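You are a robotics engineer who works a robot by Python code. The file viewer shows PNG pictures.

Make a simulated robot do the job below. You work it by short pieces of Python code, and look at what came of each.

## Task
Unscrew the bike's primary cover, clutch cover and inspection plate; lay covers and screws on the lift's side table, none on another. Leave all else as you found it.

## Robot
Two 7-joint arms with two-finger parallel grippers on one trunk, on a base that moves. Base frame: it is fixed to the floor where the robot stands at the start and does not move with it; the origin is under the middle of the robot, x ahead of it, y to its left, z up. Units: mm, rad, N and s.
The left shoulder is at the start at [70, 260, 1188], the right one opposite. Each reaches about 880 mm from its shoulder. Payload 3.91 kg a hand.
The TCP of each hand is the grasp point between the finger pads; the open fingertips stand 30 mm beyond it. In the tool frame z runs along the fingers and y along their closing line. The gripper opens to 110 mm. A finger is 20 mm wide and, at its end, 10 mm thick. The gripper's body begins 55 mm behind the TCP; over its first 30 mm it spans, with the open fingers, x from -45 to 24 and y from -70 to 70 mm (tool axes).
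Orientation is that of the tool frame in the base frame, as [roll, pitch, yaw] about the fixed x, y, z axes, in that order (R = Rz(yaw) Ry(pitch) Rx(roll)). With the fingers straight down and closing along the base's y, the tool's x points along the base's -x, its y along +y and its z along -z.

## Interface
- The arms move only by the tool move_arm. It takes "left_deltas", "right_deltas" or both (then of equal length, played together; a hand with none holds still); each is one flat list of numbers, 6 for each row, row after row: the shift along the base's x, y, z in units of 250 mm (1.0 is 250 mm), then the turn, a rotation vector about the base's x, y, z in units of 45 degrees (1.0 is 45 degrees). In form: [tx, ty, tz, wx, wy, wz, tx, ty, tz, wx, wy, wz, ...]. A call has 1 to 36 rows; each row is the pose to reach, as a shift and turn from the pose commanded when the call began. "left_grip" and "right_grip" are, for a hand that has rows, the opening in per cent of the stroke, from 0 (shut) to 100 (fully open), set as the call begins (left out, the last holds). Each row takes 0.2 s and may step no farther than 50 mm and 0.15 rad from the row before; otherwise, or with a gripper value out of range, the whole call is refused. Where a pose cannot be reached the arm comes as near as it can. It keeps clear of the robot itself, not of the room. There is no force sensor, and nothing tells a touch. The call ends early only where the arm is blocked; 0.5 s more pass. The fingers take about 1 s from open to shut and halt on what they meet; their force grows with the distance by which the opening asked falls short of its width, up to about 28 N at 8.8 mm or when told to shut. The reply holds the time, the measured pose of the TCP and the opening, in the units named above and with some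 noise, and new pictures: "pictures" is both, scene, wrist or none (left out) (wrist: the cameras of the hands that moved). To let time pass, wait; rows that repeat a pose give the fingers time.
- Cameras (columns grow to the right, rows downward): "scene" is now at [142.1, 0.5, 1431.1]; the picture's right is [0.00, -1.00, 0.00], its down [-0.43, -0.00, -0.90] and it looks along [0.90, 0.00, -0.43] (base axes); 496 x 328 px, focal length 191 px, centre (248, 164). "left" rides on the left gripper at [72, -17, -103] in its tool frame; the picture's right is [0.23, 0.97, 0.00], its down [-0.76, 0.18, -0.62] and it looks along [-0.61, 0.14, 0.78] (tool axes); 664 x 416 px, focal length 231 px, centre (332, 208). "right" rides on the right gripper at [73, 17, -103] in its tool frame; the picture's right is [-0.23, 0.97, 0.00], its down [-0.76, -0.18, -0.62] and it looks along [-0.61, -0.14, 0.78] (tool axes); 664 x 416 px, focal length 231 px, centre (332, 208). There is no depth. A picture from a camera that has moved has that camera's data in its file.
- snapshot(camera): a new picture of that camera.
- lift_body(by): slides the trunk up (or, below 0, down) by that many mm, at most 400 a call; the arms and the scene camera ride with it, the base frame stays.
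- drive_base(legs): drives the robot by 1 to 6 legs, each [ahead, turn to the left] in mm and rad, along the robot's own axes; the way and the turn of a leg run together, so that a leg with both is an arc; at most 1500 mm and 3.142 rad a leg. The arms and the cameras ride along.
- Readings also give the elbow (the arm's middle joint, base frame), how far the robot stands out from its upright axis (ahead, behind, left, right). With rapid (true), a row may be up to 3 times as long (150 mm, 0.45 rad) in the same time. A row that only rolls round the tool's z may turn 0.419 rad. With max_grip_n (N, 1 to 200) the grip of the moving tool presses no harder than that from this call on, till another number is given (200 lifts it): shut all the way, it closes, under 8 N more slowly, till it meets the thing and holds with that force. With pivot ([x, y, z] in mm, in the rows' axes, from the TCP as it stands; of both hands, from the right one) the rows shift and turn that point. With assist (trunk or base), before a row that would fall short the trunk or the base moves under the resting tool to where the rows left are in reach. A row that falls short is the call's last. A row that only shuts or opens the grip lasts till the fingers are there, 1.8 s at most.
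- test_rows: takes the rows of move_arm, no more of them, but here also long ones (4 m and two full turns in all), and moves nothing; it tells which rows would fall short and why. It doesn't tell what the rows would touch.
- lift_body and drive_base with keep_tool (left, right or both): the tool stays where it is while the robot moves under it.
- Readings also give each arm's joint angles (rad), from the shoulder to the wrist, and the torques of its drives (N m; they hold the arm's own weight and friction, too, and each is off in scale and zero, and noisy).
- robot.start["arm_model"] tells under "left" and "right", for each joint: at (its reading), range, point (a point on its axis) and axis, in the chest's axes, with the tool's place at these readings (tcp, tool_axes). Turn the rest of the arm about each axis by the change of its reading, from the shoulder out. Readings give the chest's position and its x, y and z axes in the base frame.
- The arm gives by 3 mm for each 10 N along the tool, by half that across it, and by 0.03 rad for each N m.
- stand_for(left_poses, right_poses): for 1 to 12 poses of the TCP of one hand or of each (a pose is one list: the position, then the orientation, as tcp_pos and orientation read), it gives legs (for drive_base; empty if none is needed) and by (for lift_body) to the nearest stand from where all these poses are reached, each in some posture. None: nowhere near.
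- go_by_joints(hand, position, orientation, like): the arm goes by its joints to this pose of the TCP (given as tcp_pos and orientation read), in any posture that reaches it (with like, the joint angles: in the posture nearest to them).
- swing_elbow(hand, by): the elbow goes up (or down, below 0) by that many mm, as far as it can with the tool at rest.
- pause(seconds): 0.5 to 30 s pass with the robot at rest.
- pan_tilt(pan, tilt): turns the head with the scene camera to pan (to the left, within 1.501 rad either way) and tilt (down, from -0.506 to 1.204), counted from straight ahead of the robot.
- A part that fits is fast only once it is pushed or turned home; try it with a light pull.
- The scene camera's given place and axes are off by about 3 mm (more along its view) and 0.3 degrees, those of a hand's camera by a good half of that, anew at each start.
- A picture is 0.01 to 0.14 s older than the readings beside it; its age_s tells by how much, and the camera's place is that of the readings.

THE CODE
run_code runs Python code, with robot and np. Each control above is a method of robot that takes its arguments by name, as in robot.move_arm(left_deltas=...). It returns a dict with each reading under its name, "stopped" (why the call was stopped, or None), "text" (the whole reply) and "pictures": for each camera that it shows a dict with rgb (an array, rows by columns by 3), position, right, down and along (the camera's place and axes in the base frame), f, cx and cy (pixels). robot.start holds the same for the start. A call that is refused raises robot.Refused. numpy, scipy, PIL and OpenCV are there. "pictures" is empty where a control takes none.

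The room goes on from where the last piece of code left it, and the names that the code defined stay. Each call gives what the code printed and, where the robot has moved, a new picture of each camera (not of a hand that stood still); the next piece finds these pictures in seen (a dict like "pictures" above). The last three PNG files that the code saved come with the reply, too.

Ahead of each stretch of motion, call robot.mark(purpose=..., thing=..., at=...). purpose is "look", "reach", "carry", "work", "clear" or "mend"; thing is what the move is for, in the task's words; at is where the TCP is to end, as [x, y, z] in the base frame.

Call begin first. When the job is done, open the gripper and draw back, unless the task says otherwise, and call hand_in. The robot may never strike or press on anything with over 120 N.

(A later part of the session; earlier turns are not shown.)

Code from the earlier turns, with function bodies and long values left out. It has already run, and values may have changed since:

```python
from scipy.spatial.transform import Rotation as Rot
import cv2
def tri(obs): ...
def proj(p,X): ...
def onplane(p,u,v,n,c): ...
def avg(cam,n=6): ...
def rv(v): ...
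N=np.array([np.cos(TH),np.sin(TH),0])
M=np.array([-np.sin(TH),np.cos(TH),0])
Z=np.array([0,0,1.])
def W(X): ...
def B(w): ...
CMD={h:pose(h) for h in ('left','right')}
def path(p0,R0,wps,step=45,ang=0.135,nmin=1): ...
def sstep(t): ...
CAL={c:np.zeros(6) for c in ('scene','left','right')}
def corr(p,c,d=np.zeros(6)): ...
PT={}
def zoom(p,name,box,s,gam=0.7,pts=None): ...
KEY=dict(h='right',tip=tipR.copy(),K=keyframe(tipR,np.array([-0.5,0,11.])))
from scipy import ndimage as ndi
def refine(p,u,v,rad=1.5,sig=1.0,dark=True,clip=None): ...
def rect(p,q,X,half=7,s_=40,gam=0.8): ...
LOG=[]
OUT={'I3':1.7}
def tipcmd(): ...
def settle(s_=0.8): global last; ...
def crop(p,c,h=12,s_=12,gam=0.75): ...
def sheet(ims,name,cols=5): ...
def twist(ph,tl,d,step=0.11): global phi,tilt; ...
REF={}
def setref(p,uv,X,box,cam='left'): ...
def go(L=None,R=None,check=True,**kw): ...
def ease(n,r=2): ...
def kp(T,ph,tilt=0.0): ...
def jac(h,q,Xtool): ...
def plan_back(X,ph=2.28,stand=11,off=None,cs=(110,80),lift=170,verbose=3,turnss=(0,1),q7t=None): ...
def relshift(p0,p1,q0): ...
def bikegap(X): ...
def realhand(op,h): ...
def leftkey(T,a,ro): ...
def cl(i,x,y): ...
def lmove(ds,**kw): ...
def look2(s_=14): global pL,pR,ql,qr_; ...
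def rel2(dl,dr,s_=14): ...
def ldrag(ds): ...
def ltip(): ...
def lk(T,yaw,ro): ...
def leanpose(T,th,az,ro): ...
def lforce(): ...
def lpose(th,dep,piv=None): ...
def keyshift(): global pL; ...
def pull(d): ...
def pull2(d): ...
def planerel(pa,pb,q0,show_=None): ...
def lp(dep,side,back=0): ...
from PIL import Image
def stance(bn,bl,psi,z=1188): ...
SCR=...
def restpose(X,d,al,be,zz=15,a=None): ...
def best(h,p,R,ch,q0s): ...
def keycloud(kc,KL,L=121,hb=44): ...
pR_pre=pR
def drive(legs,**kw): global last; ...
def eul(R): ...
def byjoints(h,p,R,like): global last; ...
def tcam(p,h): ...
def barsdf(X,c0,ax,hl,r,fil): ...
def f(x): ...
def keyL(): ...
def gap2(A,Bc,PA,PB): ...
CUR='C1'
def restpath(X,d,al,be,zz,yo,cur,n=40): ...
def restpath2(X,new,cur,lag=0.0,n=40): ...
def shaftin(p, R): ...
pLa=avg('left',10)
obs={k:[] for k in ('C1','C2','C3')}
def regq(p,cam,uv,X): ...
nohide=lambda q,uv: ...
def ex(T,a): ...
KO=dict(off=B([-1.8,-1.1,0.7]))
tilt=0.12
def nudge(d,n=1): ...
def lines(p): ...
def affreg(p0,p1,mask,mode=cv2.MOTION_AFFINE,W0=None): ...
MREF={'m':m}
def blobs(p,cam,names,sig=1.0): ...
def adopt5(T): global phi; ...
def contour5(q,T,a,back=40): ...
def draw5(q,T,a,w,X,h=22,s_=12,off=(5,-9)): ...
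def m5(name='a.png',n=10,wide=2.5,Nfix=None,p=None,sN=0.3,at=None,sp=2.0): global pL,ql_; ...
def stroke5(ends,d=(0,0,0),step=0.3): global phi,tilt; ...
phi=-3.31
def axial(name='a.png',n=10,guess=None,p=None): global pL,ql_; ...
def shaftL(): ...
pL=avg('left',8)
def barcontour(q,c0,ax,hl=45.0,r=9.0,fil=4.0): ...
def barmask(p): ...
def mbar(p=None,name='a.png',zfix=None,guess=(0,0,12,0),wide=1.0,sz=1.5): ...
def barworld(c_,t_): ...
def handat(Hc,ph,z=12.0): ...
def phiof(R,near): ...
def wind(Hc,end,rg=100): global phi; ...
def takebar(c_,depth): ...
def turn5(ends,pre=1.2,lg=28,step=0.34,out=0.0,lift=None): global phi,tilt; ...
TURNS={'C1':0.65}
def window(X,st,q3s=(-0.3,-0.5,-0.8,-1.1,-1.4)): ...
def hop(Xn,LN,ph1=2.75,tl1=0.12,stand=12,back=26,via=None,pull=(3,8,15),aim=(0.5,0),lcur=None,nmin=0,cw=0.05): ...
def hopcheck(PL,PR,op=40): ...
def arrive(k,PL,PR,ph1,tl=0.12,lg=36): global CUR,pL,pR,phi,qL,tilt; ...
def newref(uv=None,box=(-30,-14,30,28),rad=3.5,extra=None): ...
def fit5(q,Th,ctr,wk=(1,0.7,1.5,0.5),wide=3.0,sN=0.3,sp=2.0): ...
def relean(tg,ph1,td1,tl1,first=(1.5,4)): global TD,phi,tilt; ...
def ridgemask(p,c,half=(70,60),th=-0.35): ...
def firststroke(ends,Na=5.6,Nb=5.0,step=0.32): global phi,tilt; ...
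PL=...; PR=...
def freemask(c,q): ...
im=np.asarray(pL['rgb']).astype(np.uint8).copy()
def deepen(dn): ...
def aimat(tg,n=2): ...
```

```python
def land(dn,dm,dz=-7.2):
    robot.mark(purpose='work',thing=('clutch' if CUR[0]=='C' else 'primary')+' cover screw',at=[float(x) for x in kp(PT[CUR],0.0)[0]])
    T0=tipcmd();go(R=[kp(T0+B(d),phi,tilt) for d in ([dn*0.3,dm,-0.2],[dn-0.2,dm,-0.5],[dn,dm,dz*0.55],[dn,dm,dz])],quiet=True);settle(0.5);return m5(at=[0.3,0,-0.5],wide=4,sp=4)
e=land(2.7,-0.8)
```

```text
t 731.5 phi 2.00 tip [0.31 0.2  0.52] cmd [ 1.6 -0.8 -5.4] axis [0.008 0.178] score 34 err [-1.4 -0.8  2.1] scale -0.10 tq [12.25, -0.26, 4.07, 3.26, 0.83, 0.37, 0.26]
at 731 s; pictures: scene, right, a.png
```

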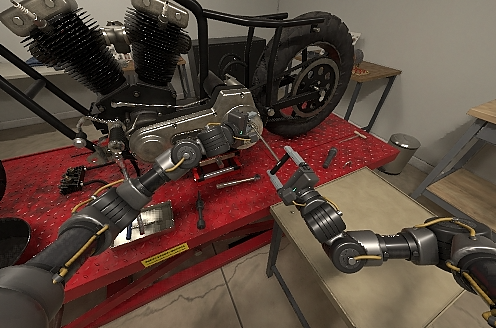

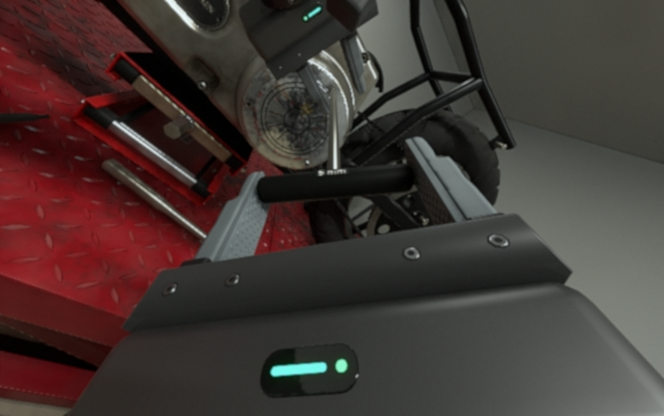

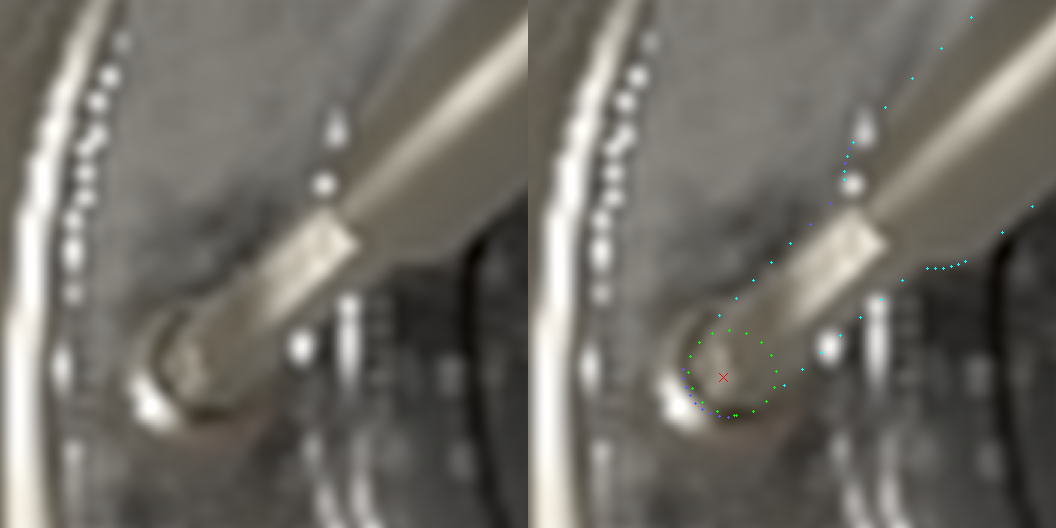

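```python
twist(phi-0.6,0.11,B([1.6,0,0.5]));settle(0.5);e=m5(at=[1,0,0],wide=3,sp=3)
```

```text
t 733.6 phi 1.40 tip [ 0.99  3.67 -2.79] cmd [ 3.2 -0.8 -4.9] axis [0.02  0.118] score 28 err [-3.5  1.1  1.7] scale -0.63 tq [14.27, -0.55, 5.71, 2.14, 1.5, 0.57, 0.25]
at 734 s; pictures: scene, right, a.png
```

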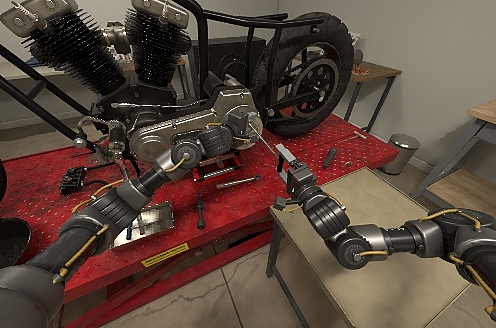

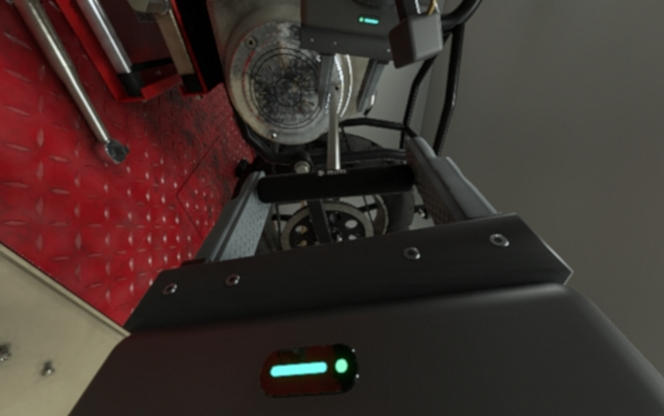

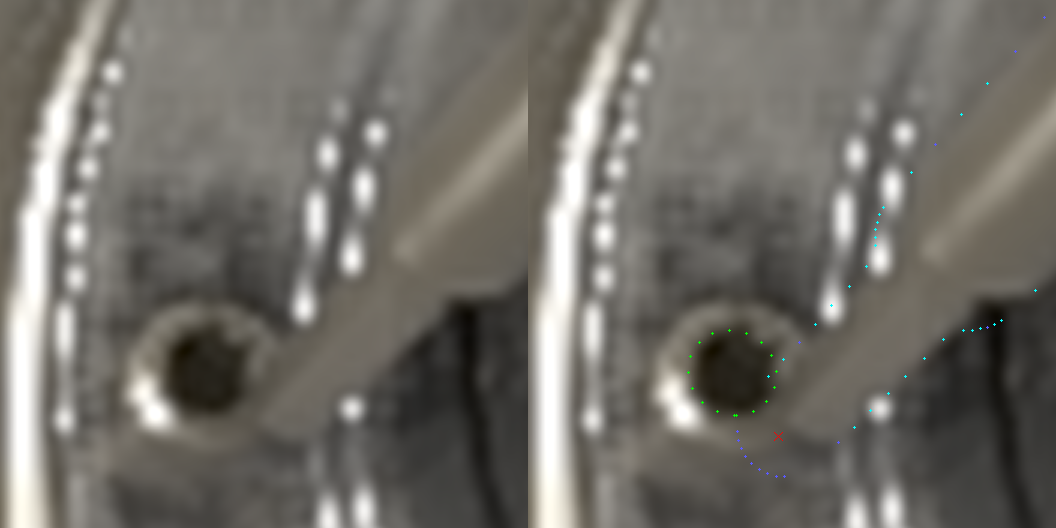

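```python
robot.mark(purpose='mend',thing='key tip into the clutch cover screw',at=[float(x) for x in kp(PT[CUR],2.0)[0]])
relean([-2.2,-0.8,1.6],2.0,Z.copy(),0.16,first=(3,5.5));KO['off']=np.zeros(3);e=m5(wide=4,sp=3)
```

```text
t 735.8 phi 2.00 tip [-2.18  2.02  2.93] cmd [-2.2 -0.8  1.6] axis [0.015 0.158] score 33 err [-0.6 -0.8  2.6] scale 0.03 tq [13.77, 0.5, 5.25, 3.65, 1.63, 0.92, 0.26]
at 736 s; pictures: scene, right, a.png
```

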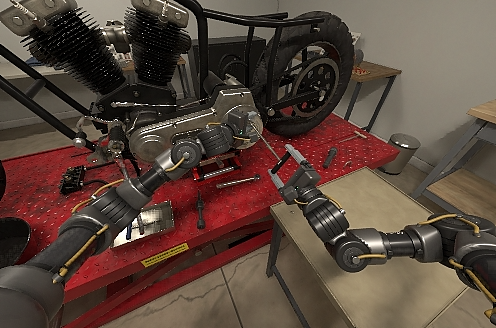

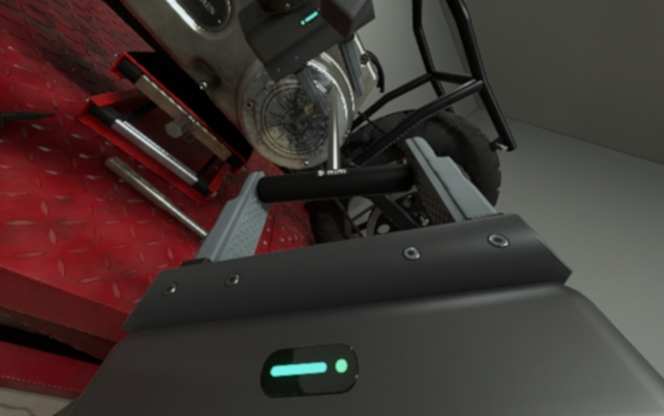

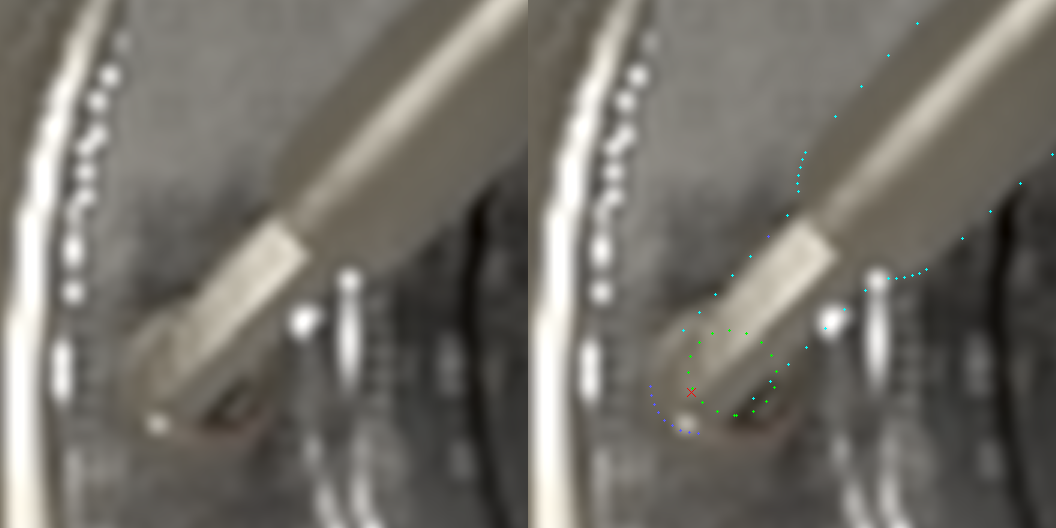

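```python
T=LOG[-1]['T'];adopt5(T);p0,R0=CMD['right'];go(R=[kp(PT[CUR]+B([-1.6,0,1.8]),phi,tilt)],quiet=True)
e=land(3.6,-0.2,dz=-6.8)
```

```text
tip in tool [  7.3   1.7 248.3]
t 738.2 phi 2.00 tip [ 0.32 -0.05 -0.54] cmd [ 2.  -0.2 -5. ] axis [0.007 0.169] score 38 err [-1.8 -1.   0.3] scale -0.25 tq [12.9, -0.51, 4.23, 3.09, 0.55, 0.32, 0.27]
at 738 s; pictures: scene, right, a.png
```

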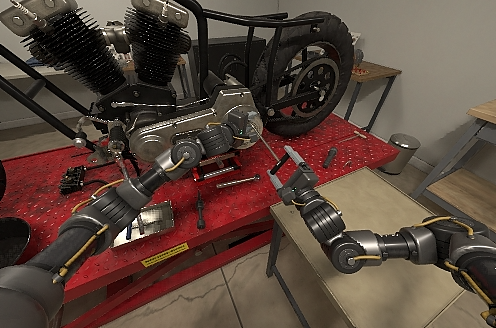

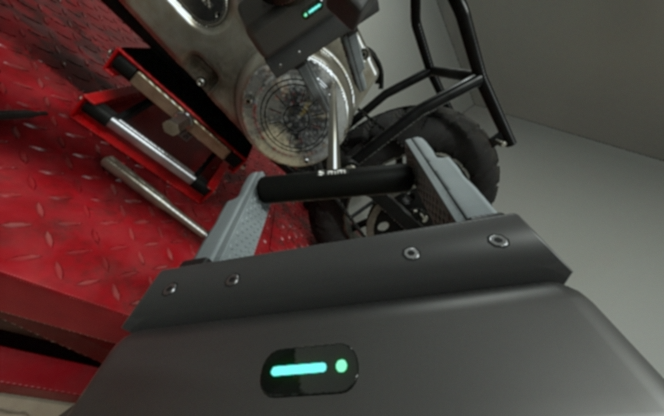

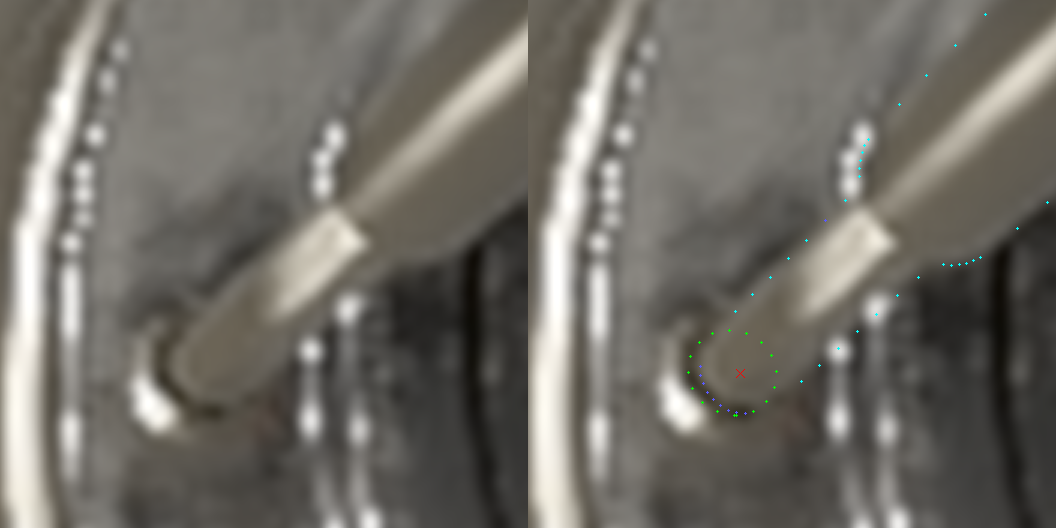

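```python
def press_twist(dn=2.0,dz=3.0,dm=-0.5,tl=0.09,dph=0.55):
    global phi,tilt
    T0=tipcmd();T1=T0+B([dn,dm,dz]);P=[kp(T0+B([dn,0,dz*0.4]),phi,tilt),kp(T1,phi,(tilt+tl)/2)]
    n=int(np.ceil(dph/0.1));P+=[kp(T1,phi-dph*t,(tilt+tl)/2+(tl-tilt)/2*min(1,2*t)) for t in np.linspace(0,1,n+1)[1:]]
    go(R=P,quiet=True);phi-=dph;tilt=tl;settle(0.5);return m5(at=[1,0,0],wide=4,sp=4)
e=press_twist()
```

```text
t 740.8 phi 1.45 tip [1.02 1.05 0.41] cmd [ 4.  -0.7 -2. ] axis [0.009 0.099] score 38 err [-2.8 -0.9 -0.4] scale -0.53 tq [14.56, -0.48, 5.8, 2.11, 1.4, 0.74, 0.27]
at 741 s; pictures: scene, right, a.png
```

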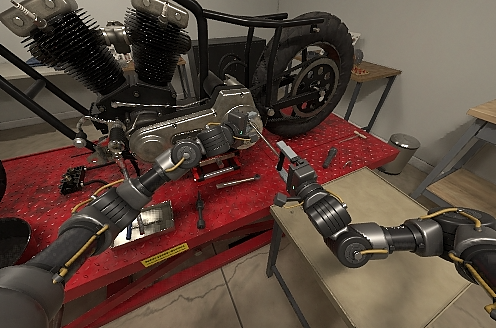

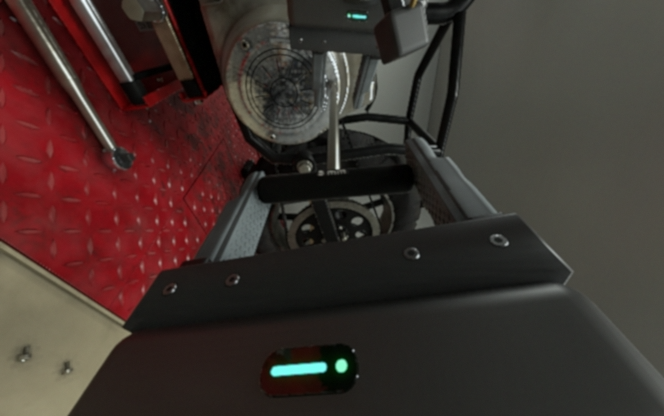

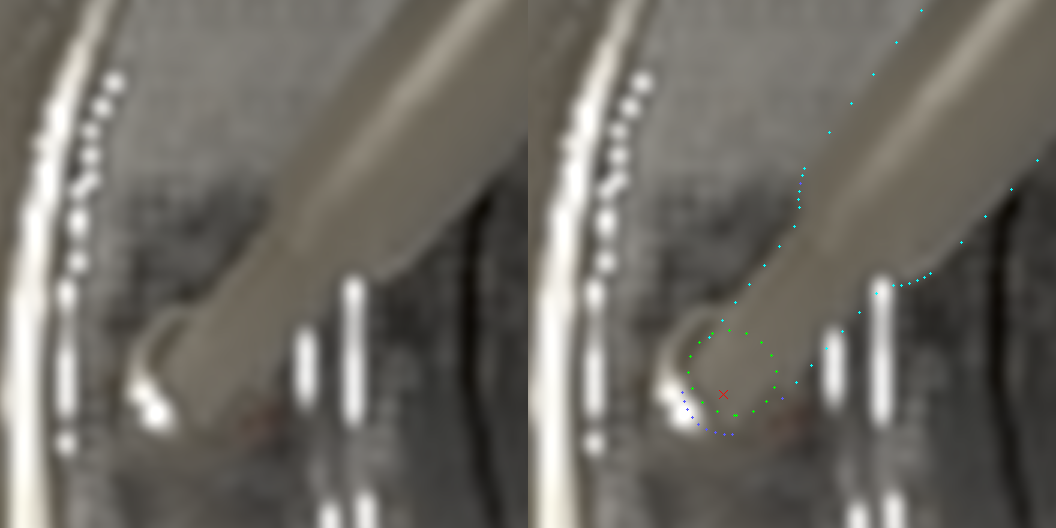

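```python
def hexang(q,X,show=None):
    img=np.asarray(q['rgb'],np.float32).mean(2);th=np.arange(0,360,5.0);rs=np.arange(1.2,4.2,0.05);c=np.zeros(2)
    for it in range(3):
        P=X+(c[0]+rs[None,:,None]*np.sin(np.radians(th))[:,None,None])*M+(c[1]-rs[None,:,None]*np.cos(np.radians(th))[:,None,None])*Z
        uv=proj(q,P)-0.5;I=ndi.map_coordinates(np.minimum(img,110),[uv[...,1],uv[...,0]],order=3)
        lo=np.percentile(I[:,:10],30);hi=np.median(I[:,(rs>3.3)&(rs<3.9)],axis=1);hi=np.clip(ndi.gaussian_filter1d(hi,1.5,mode='wrap'),0,100);lev=lo+0.5*(hi-lo)
        r=np.array([rs[np.argmax(I[i]>lev[i])] for i in range(len(th))]);t=np.radians(th)
        A=np.stack([np.ones_like(t)]+[f(k*t) for k in (1,2,3,6) for f in (np.cos,np.sin)],1);w=np.ones_like(t)
        for j in range(3): x=np.linalg.lstsq(A*w[:,None],r*w,rcond=None)[0];w=1/np.sqrt(1+((r-A@x)/0.12)**2)
        c+=[x[2],-x[1]]
    ang=np.degrees(np.arctan2(x[8],x[7]))/6%60
    return ang,np.hypot(x[7],x[8]),x[0],c.round(2)
ims=[]
def hexshow(q,X):
    a,amp,r0,c=hexang(q,X);print('corner at %.0f deg amp %.2f r %.2f'%(a,amp,r0),c);im=rect(q,q,X,6,30).copy()
    for k in range(6):
        t=np.radians(a+60*k);cv2.circle(im,(int(180-30*(c[0]+3.0*np.sin(t))),int(180-30*(c[1]-3.0*np.cos(t)))),3,(0,255,0),-1)
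    return im
for t_,k in ((654.7,'C1'),(699.2,'C2'),(713.8,'C2'),(728.6,'C3'),(733.6,'C3')):
    L_=[l for l in LOG if l.get('t')==t_ and 'ql' in l][-1];ims.append(hexshow(L_['ql'],PT[k]))
q=corr(pLa,CAL['left']);ims.append(hexshow(q,onplane(q,*obs['C1'][0][1:],N,PT['C1']@N)))
sheet(ims,'a.png',3)
```

```text
corner at 29 deg amp 0.09 r 2.73 [-0.03  0.07]
corner at 28 deg amp 0.10 r 2.71 [-0.01  0.04]
corner at 44 deg amp 0.08 r 2.69 [-0.33  0.26]
corner at 35 deg amp 0.15 r 2.71 [-0.02  0.08]
corner at 39 deg amp 0.06 r 2.71 [ 0.02 -0.06]
corner at 26 deg amp 0.08 r 2.66 [-0.04 -0.06]
at 741 s; pictures: a.png
```

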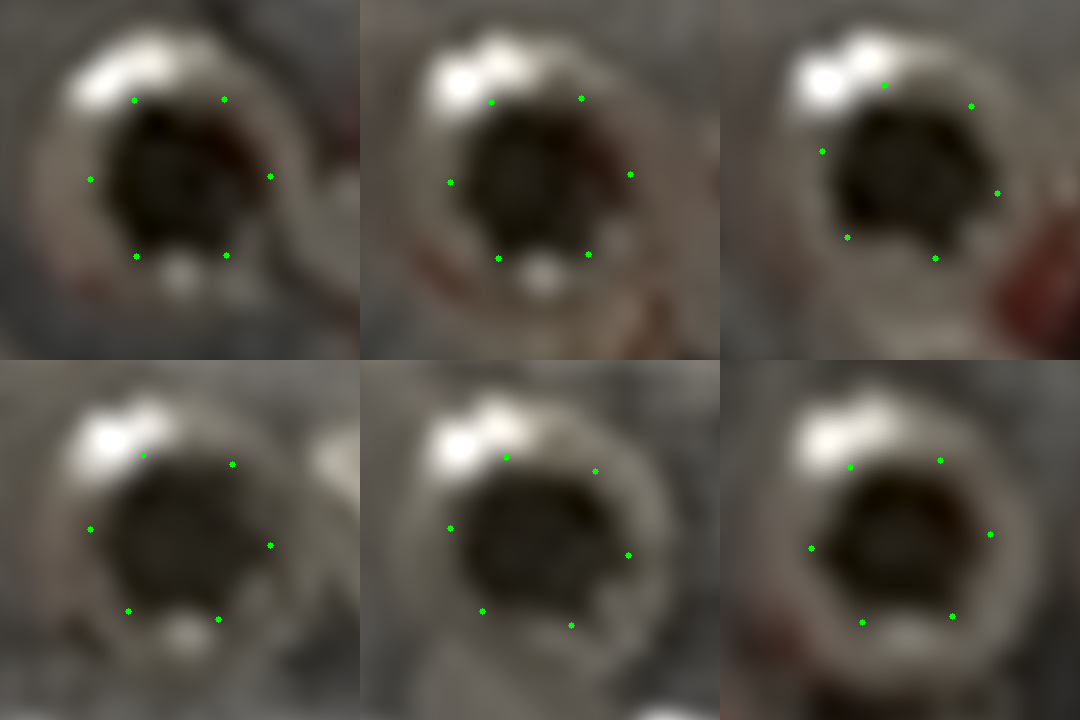

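```python
relean([-2.0,-1.2,1.2],1.47,Z.copy(),0.13,first=(3,6));KO['off']=np.zeros(3);e=m5(wide=4,sp=3)
```

```text
t 742.5 phi 1.47 tip [-2.   -1.31  2.38] cmd [-2.  -1.2  1.2] axis [0.002 0.129] score 41 err [-0.8 -0.6  0.7] scale 0.04 tq [14.16, 0.21, 5.19, 3.63, 1.41, 0.94, 0.28]
at 742 s; pictures: scene, right, a.png
```

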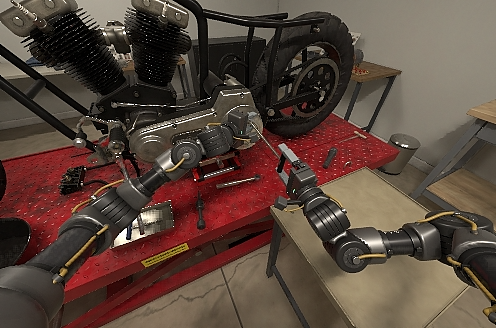

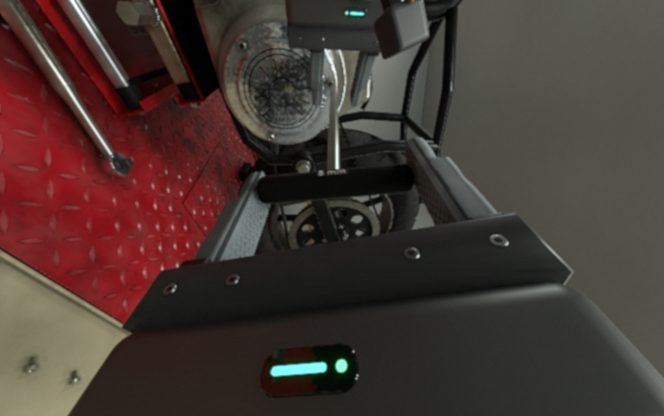

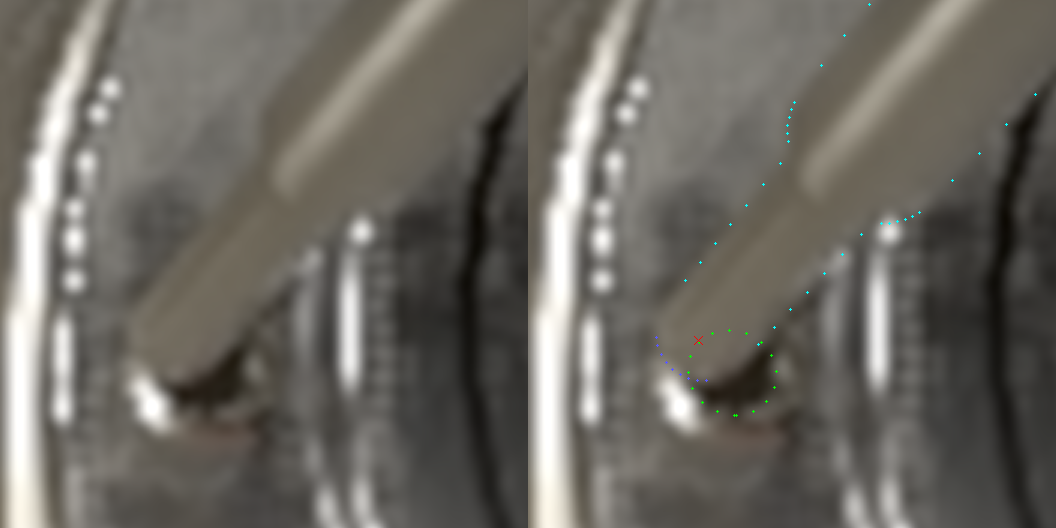

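```python
KO['off']=LOG[-1]['T']-tipcmd()-0.4*N;nudge([0.6,1.3,-0.6]);e=m5(name='b.png')
if abs(e[1])<0.6: e=land(3.4,-0.6*e[1],dz=-6.0)
```

```text
t 743.5 phi 1.47 tip [-1.77  0.98  2.19] cmd [-1.4  0.1  0.6] axis [0.007 0.131] score 40 err [-0.1 -0.1  0.9] scale 0.03 tq [13.9, 0.46, 5.18, 3.61, 1.45, 0.94, 0.28]
at 743 s; pictures: scene, b.png
```

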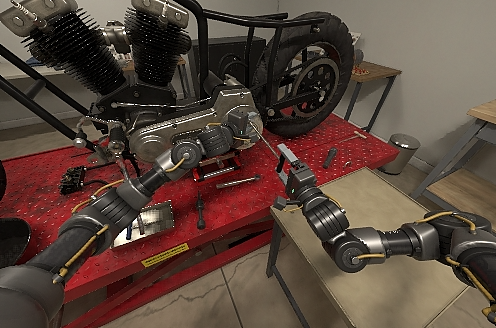

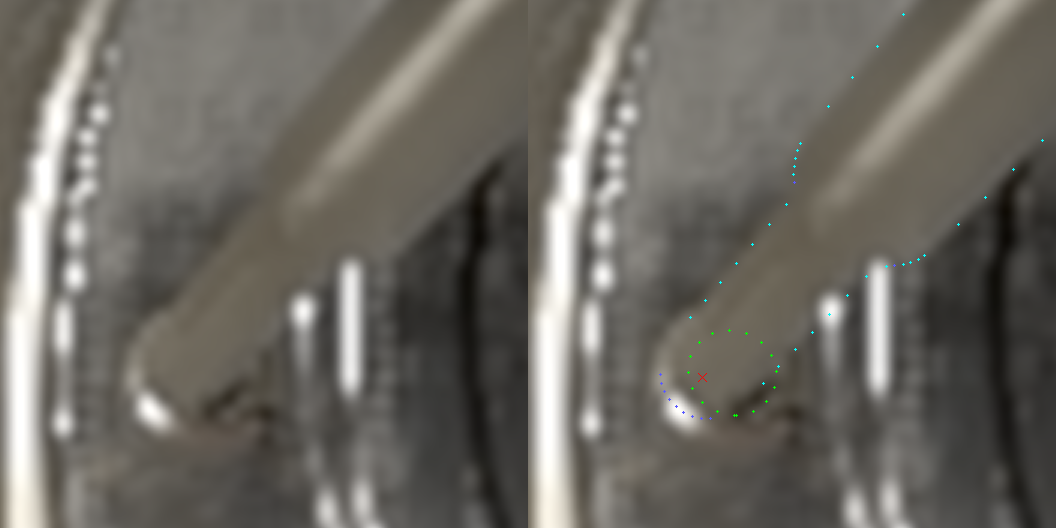

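```python
e=land(3.5,-0.8,dz=-6.3)
```

```text
t 745.1 phi 1.47 tip [ 0.29  0.1  -0.34] cmd [ 2.1 -0.7 -5.7] axis [0.006 0.148] score 37 err [-0.8  1.1  1.5] scale -0.06 tq [12.65, -0.03, 4.27, 3.07, 0.96, 0.45, 0.29]
at 745 s; pictures: scene, right, a.png
```

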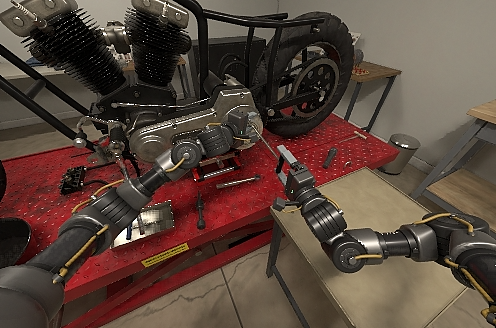

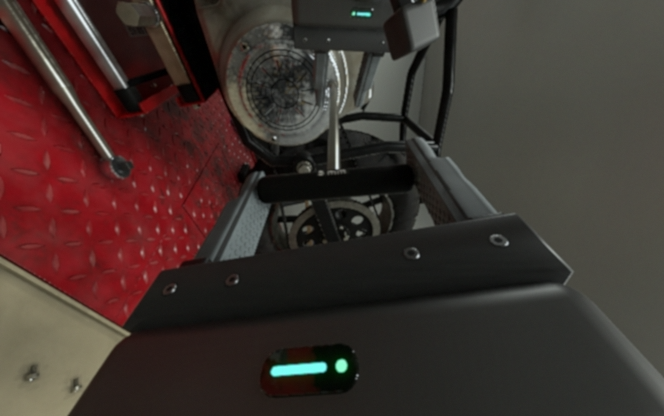

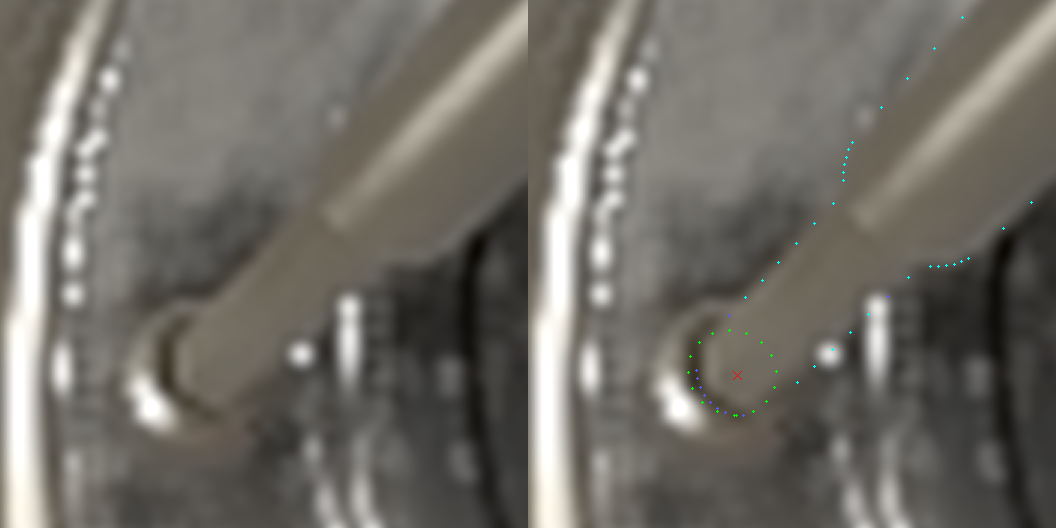

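```python
def pressin(dn=3.2,dz=3.0,tl=0.03,dph=0.06):
    global phi,tilt
    T0=tipcmd();P=[kp(T0+B([dn*min(1,2*t),0,dz*t]),phi-dph*t,tilt+(tl-tilt)*t) for t in (0.2,0.45,0.75,1)]
    go(R=P,quiet=True);phi-=dph;tilt=tl;settle(0.5);return m5(at=[1.5,0,0],wide=4,sp=4)
e=pressin()
```

```text
t 746.9 phi 1.41 tip [1.48 0.34 0.65] cmd [ 5.3 -0.7 -2.7] axis [0.002 0.049] score 33 err [-1.  -1.3 -0.3] scale 0.05 tq [14.54, 0.03, 5.86, 3.13, 1.9, 0.94, 0.29]
at 747 s; pictures: scene, right, a.png
```

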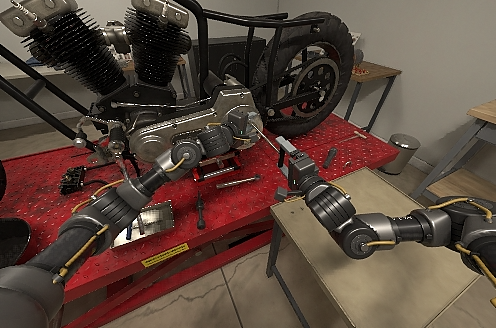

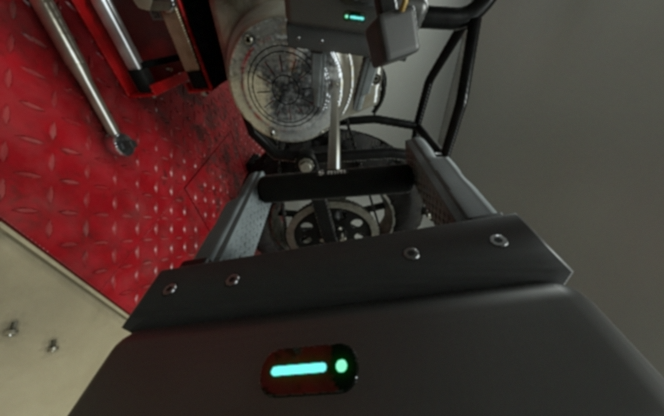

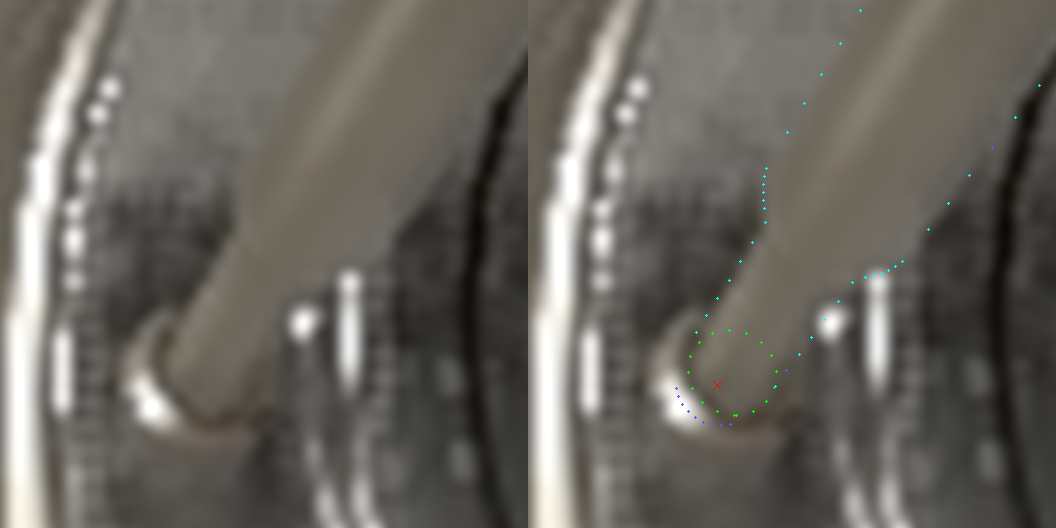

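```python
firststroke([-3.6,-3.5,-3.4,-3.3,-3.2,-3.1],Na=6.3,Nb=5.7);e=m5(at=[3,0,0],wide=3,sp=3);print(TURNS)
```

```text
{'n': 18, 'err': np.float64(0.0), 'marg': np.float64(0.24), 'travel': np.float64(4.9), 'maxstep': np.float64(0.33), 'q': array([ 1.39,  0.57, -2.01,  2.25,  1.07, -0.98, -2.87])}
t 751.4 phi -3.60 tip [ 3.    0.77 -0.26] cmd [ 5.7 -0.   0. ] axis [0.003 0.   ] score 31 err [-2.5  0.3  1. ] scale -0.16 tq [14.98, -0.1, 6.22, 0.99, 2.62, 0.59, 0.25]
{'C1': np.float64(1.6628655010999518), 'C2': 0.8276057040778557, 'C3': 0.7973662648903956}
at 751 s; pictures: scene, right, a.png
```

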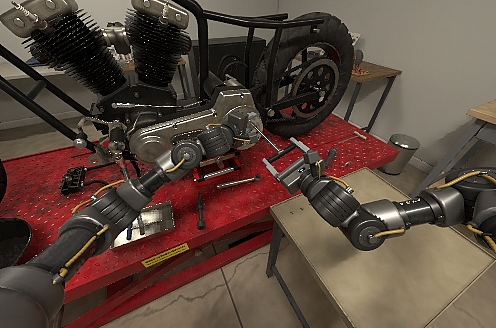

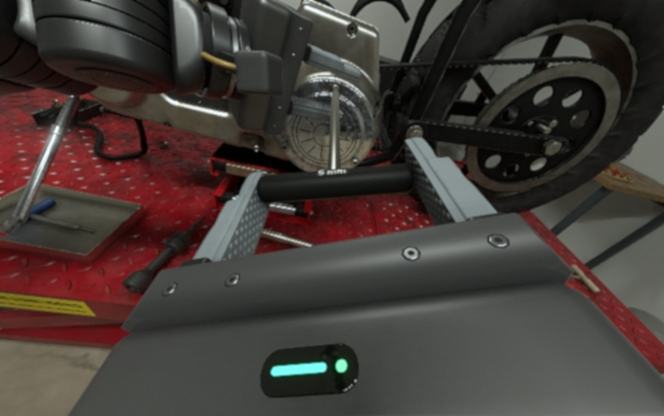

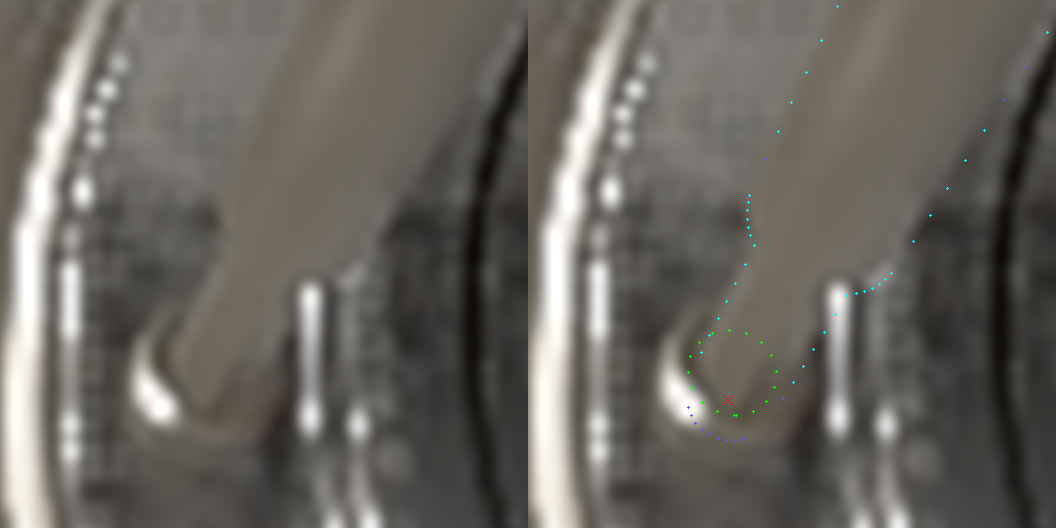

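```python
OUT['C3']=0.9
pR=avg('right',14);qR=corr(pR,CAL['right']);pS=avg('scene',14);qS=corr(pS,CAL['scene']);print(W(qR['position']))
def face(p,q,n_=980,l=(120,-520),z=(1190,880),s_=1.8,gam=0.7):
    zz,ll=np.meshgrid(np.arange(z[0],z[1],-1/s_),np.arange(l[0],l[1],-1/s_),indexing='ij');X=n_*N+ll[...,None]*M+zz[...,None]*Z;uv=proj(q,X)-0.5
    t=cv2.remap(np.asarray(p['rgb'],np.float32),uv[...,0].astype(np.float32),uv[...,1].astype(np.float32),cv2.INTER_LANCZOS4);t=(255*(np.clip(t,0,255)/255)**gam).astype(np.uint8).copy()
    for k,w in SCR.items():
        if k[0]=='P': cv2.circle(t,(int((l[0]-w[1])*s_),int((z[0]-w[2])*s_)),int(11*s_),(0,255,0),1)
    return t
Image.fromarray(np.vstack([face(pR,qR),face(pR_pre,corr(pR_pre,CAL['right']))])).save('a.png')
zoom(pR,'b.png',(270,0,420,190),6)
```

```text
[ 574.527 -332.927 1150.776]
at 751 s; pictures: a.png, b.png
```

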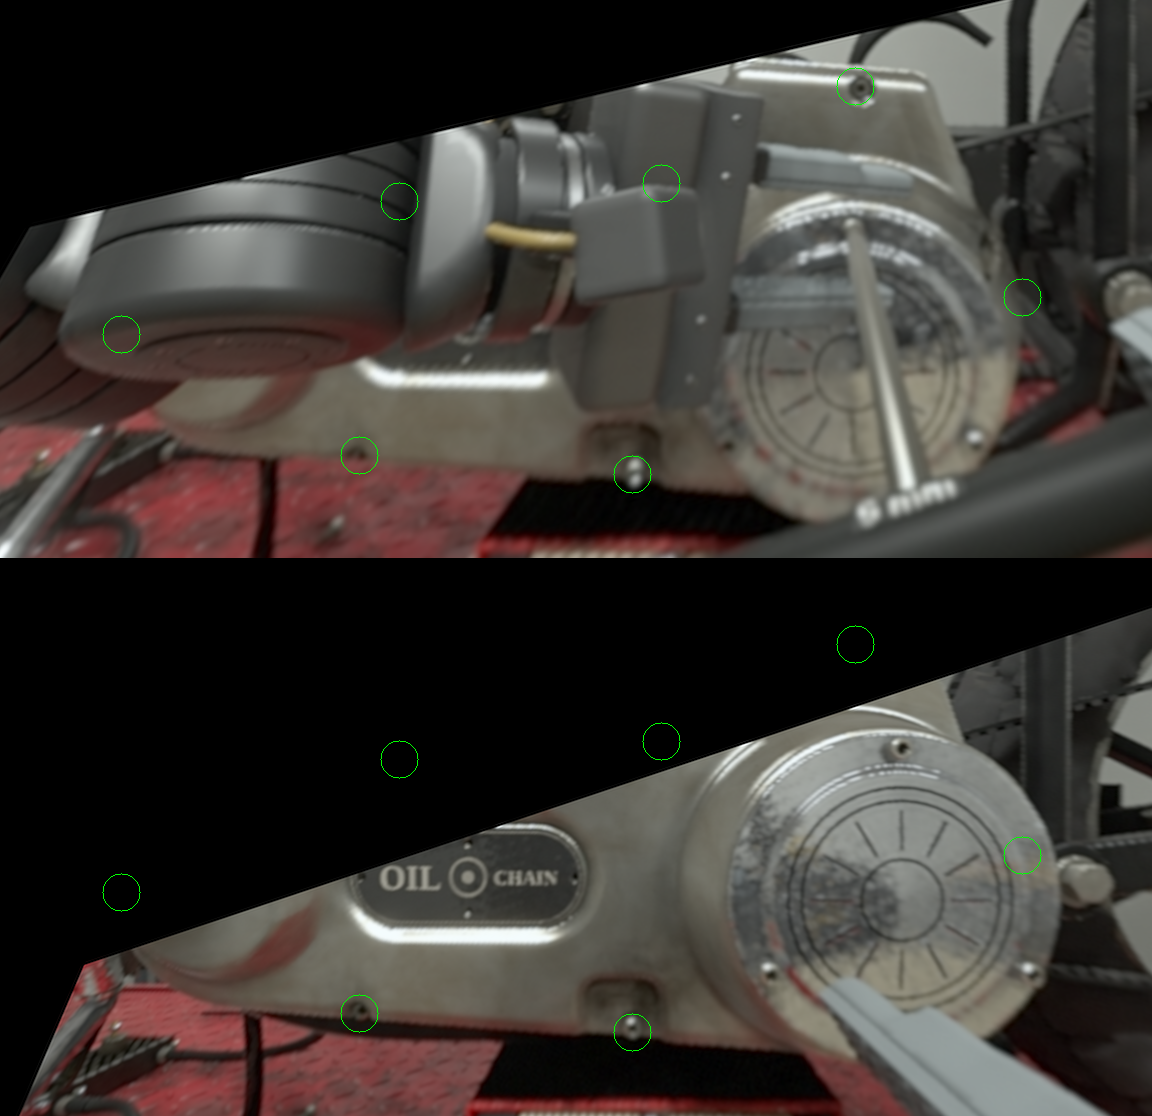

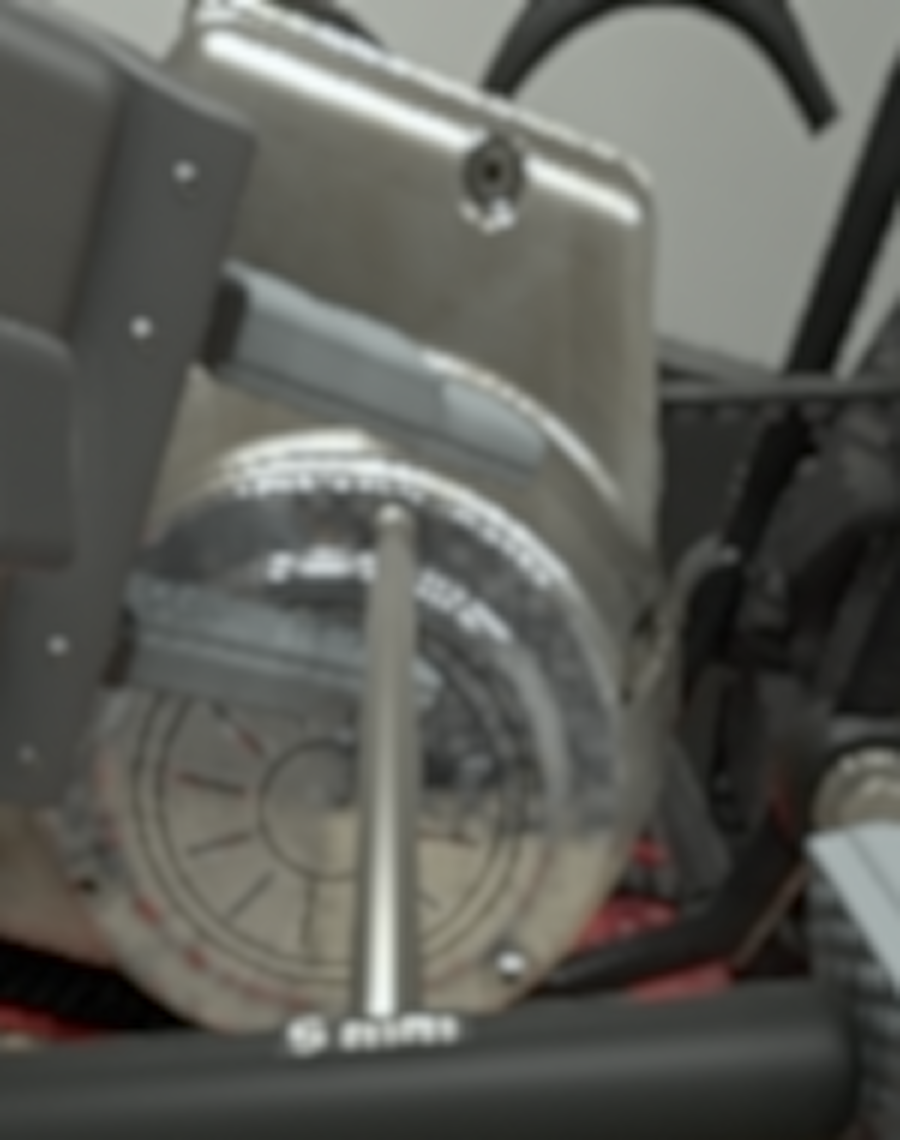

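```python
ob=[]
La=[l for l in LOG if l.get('t')==654.7][-1];Lb=[l for l in LOG if l.get('t')==728.6][-1];Lc=[l for l in LOG if l.get('t')==678.7][-1]
ims=[]
for q in (La['ql'],Lb['ql'],Lc['ql'],qR):
    u=proj(q,B([984,-357,1141]));c=refine(q,*u,rad=3.5,sig=1.1);ob.append((q,*c));im=crop(q,c,10,14);cv2.drawMarker(im,(140,140),(0,255,0),cv2.MARKER_CROSS,7,1);ims.append(im)
X,e=tri(ob);print(W(X),e);sheet(ims,'a.png',4)
```

```text
[ 982.764 -357.535 1140.976] [array([ 0.4, -0.4]), array([-0.6, -0.7]), array([0.1, 0.7]), array([-0.3,  0.2])]
at 751 s; pictures: a.png
```

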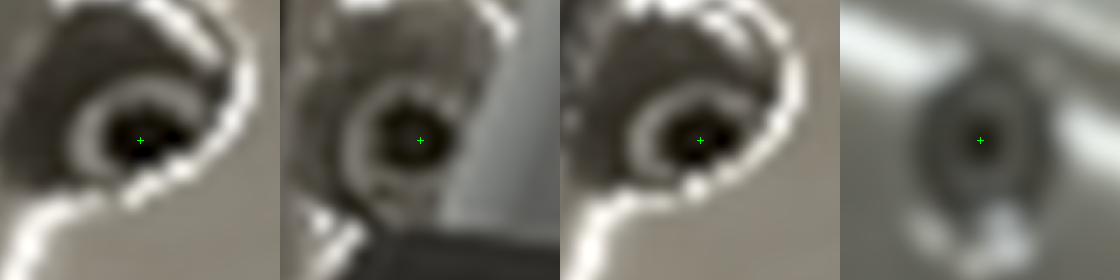

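```python
PT['P6']=B([984.5,-357.5,1141]);LN=(44,58,35,12,2)
def hop(Xn,LN,ph1=1.47,tl1=0.13,stand=12,pull=(3,8,15),aim=(0,2),cw=0.05,c0=(-15,0,0),c1=(-25,0,0),nmin=0,T00=None):
    """both hands from the present screw to the next; the left keeps straddling the shaft"""
    p0,R0=CMD['right'];T0=tipcmd();ph0=phiof(R0@KEY['K'],phi);pl0,Rl0=CMD['left']
    PR=[kp(T0-d*N,ph0+cw*min(1,(i+1)/2),tilt) for i,d in enumerate(pull)];PL=[(pl0,Rl0)]*len(pull)
    Ta=T0-pull[-1]*N if pull else T0;Tb=Xn+B([-stand,*aim]);c0=Ta+B(c0);c1=Tb+B(c1);cw=cw if pull else 0
    pl1,Rl1=restpose(Xn,LN[0],LN[1],LN[2],zz=LN[3]);pl1=pl1-LN[4]*Rl1[:,1];w=Rot.from_matrix(Rl1@Rl0.T).as_rotvec()
    S0=pl0+12*Rl0[:,2];S1=pl1+12*Rl1[:,2]
    L_=np.linalg.norm(Tb-c1)+np.linalg.norm(c1-c0)+np.linalg.norm(c0-Ta)
    n=max(nmin,int(np.ceil(max(abs(ph1-ph0)/0.38,L_/35,np.linalg.norm(w)/0.15)))+1)
    for t in ease(n,1):
        T=(1-t)**3*Ta+3*t*(1-t)**2*c0+3*t*t*(1-t)*c1+t**3*Tb;e_=sstep(t)
        PR.append(kp(T,ph0+cw+(ph1-ph0-cw)*t,tilt+(tl1-tilt)*e_))
        Rl=rv(w*e_)@Rl0;S=T+(S0-Ta)*(1-e_)+(S1-Tb)*e_;PL.append((S-12*Rl[:,2],Rl))
    return PL,PR
PL,PR=hop(PT['P6'],LN,stand=14,c0=(-12,0,55),c1=(-60,0,12));hopcheck(PL,PR,36)
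```

```text
every row is in reach
R {'n': 18, 'err': np.float64(0.0), 'marg': np.float64(0.07), 'travel': np.float64(5.4), 'maxstep': np.float64(0.42), 'q': array([ 1.32,  0.53, -1.83,  2.08,  0.96, -0.86,  2.26])}
L {'n': 18, 'err': np.float64(0.0), 'marg': np.float64(0.22), 'travel': np.float64(1.2), 'maxstep': np.float64(0.1), 'q': array([ 1.39,  0.19, -0.8 ,  1.18, -0.96, -0.75,  2.66])}
left-bike [11, 11, 11, 12, 14, 15, 16, 15, 14, 13, 12, 13, 14, 14, 12, 11, 10, 8]
tip-bike [0, 0, 3, 4, 6, 8, 14, 20, 27, 32, 37, 41, 44, 46, 46, 36, 24, 17]
left-shaft [18, 18, 18, 18, 18, 18, 18, 18, 19, 19, 19, 19, 19, 19, 19, 19, 19, 19] hands 49
at 751 s; pictures: scene
```

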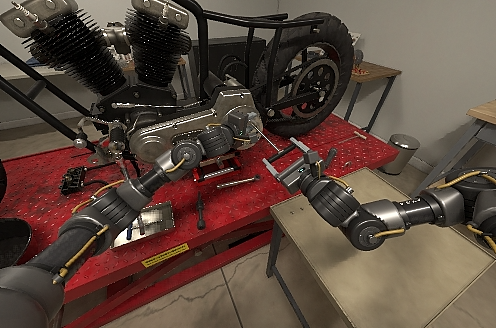

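```python
arrive('P6',PL,PR,1.47,tl=0.13,lg=33)
```

```text
t=756.0 stopped=None
 left W=[ 933.8 -350.7 1149.2] err=[-0.3 -0.4  0.7] rot=[ 0.001 -0.007 -0.004] grip=36.3 q=[ 1.34  0.15 -0.66  1.19 -0.98 -0.83  2.56]
 right W=[ 724.9 -359.5 1112.8] err=[ 0.8 -1.   1.5] rot=[ 0.004  0.001 -0.   ] grip=90.0 q=[ 1.37  0.53 -1.88  2.09  0.99 -0.88  2.28]
predicted [328.1 209.1]
at 756 s; pictures: scene, right, left, a.png
```

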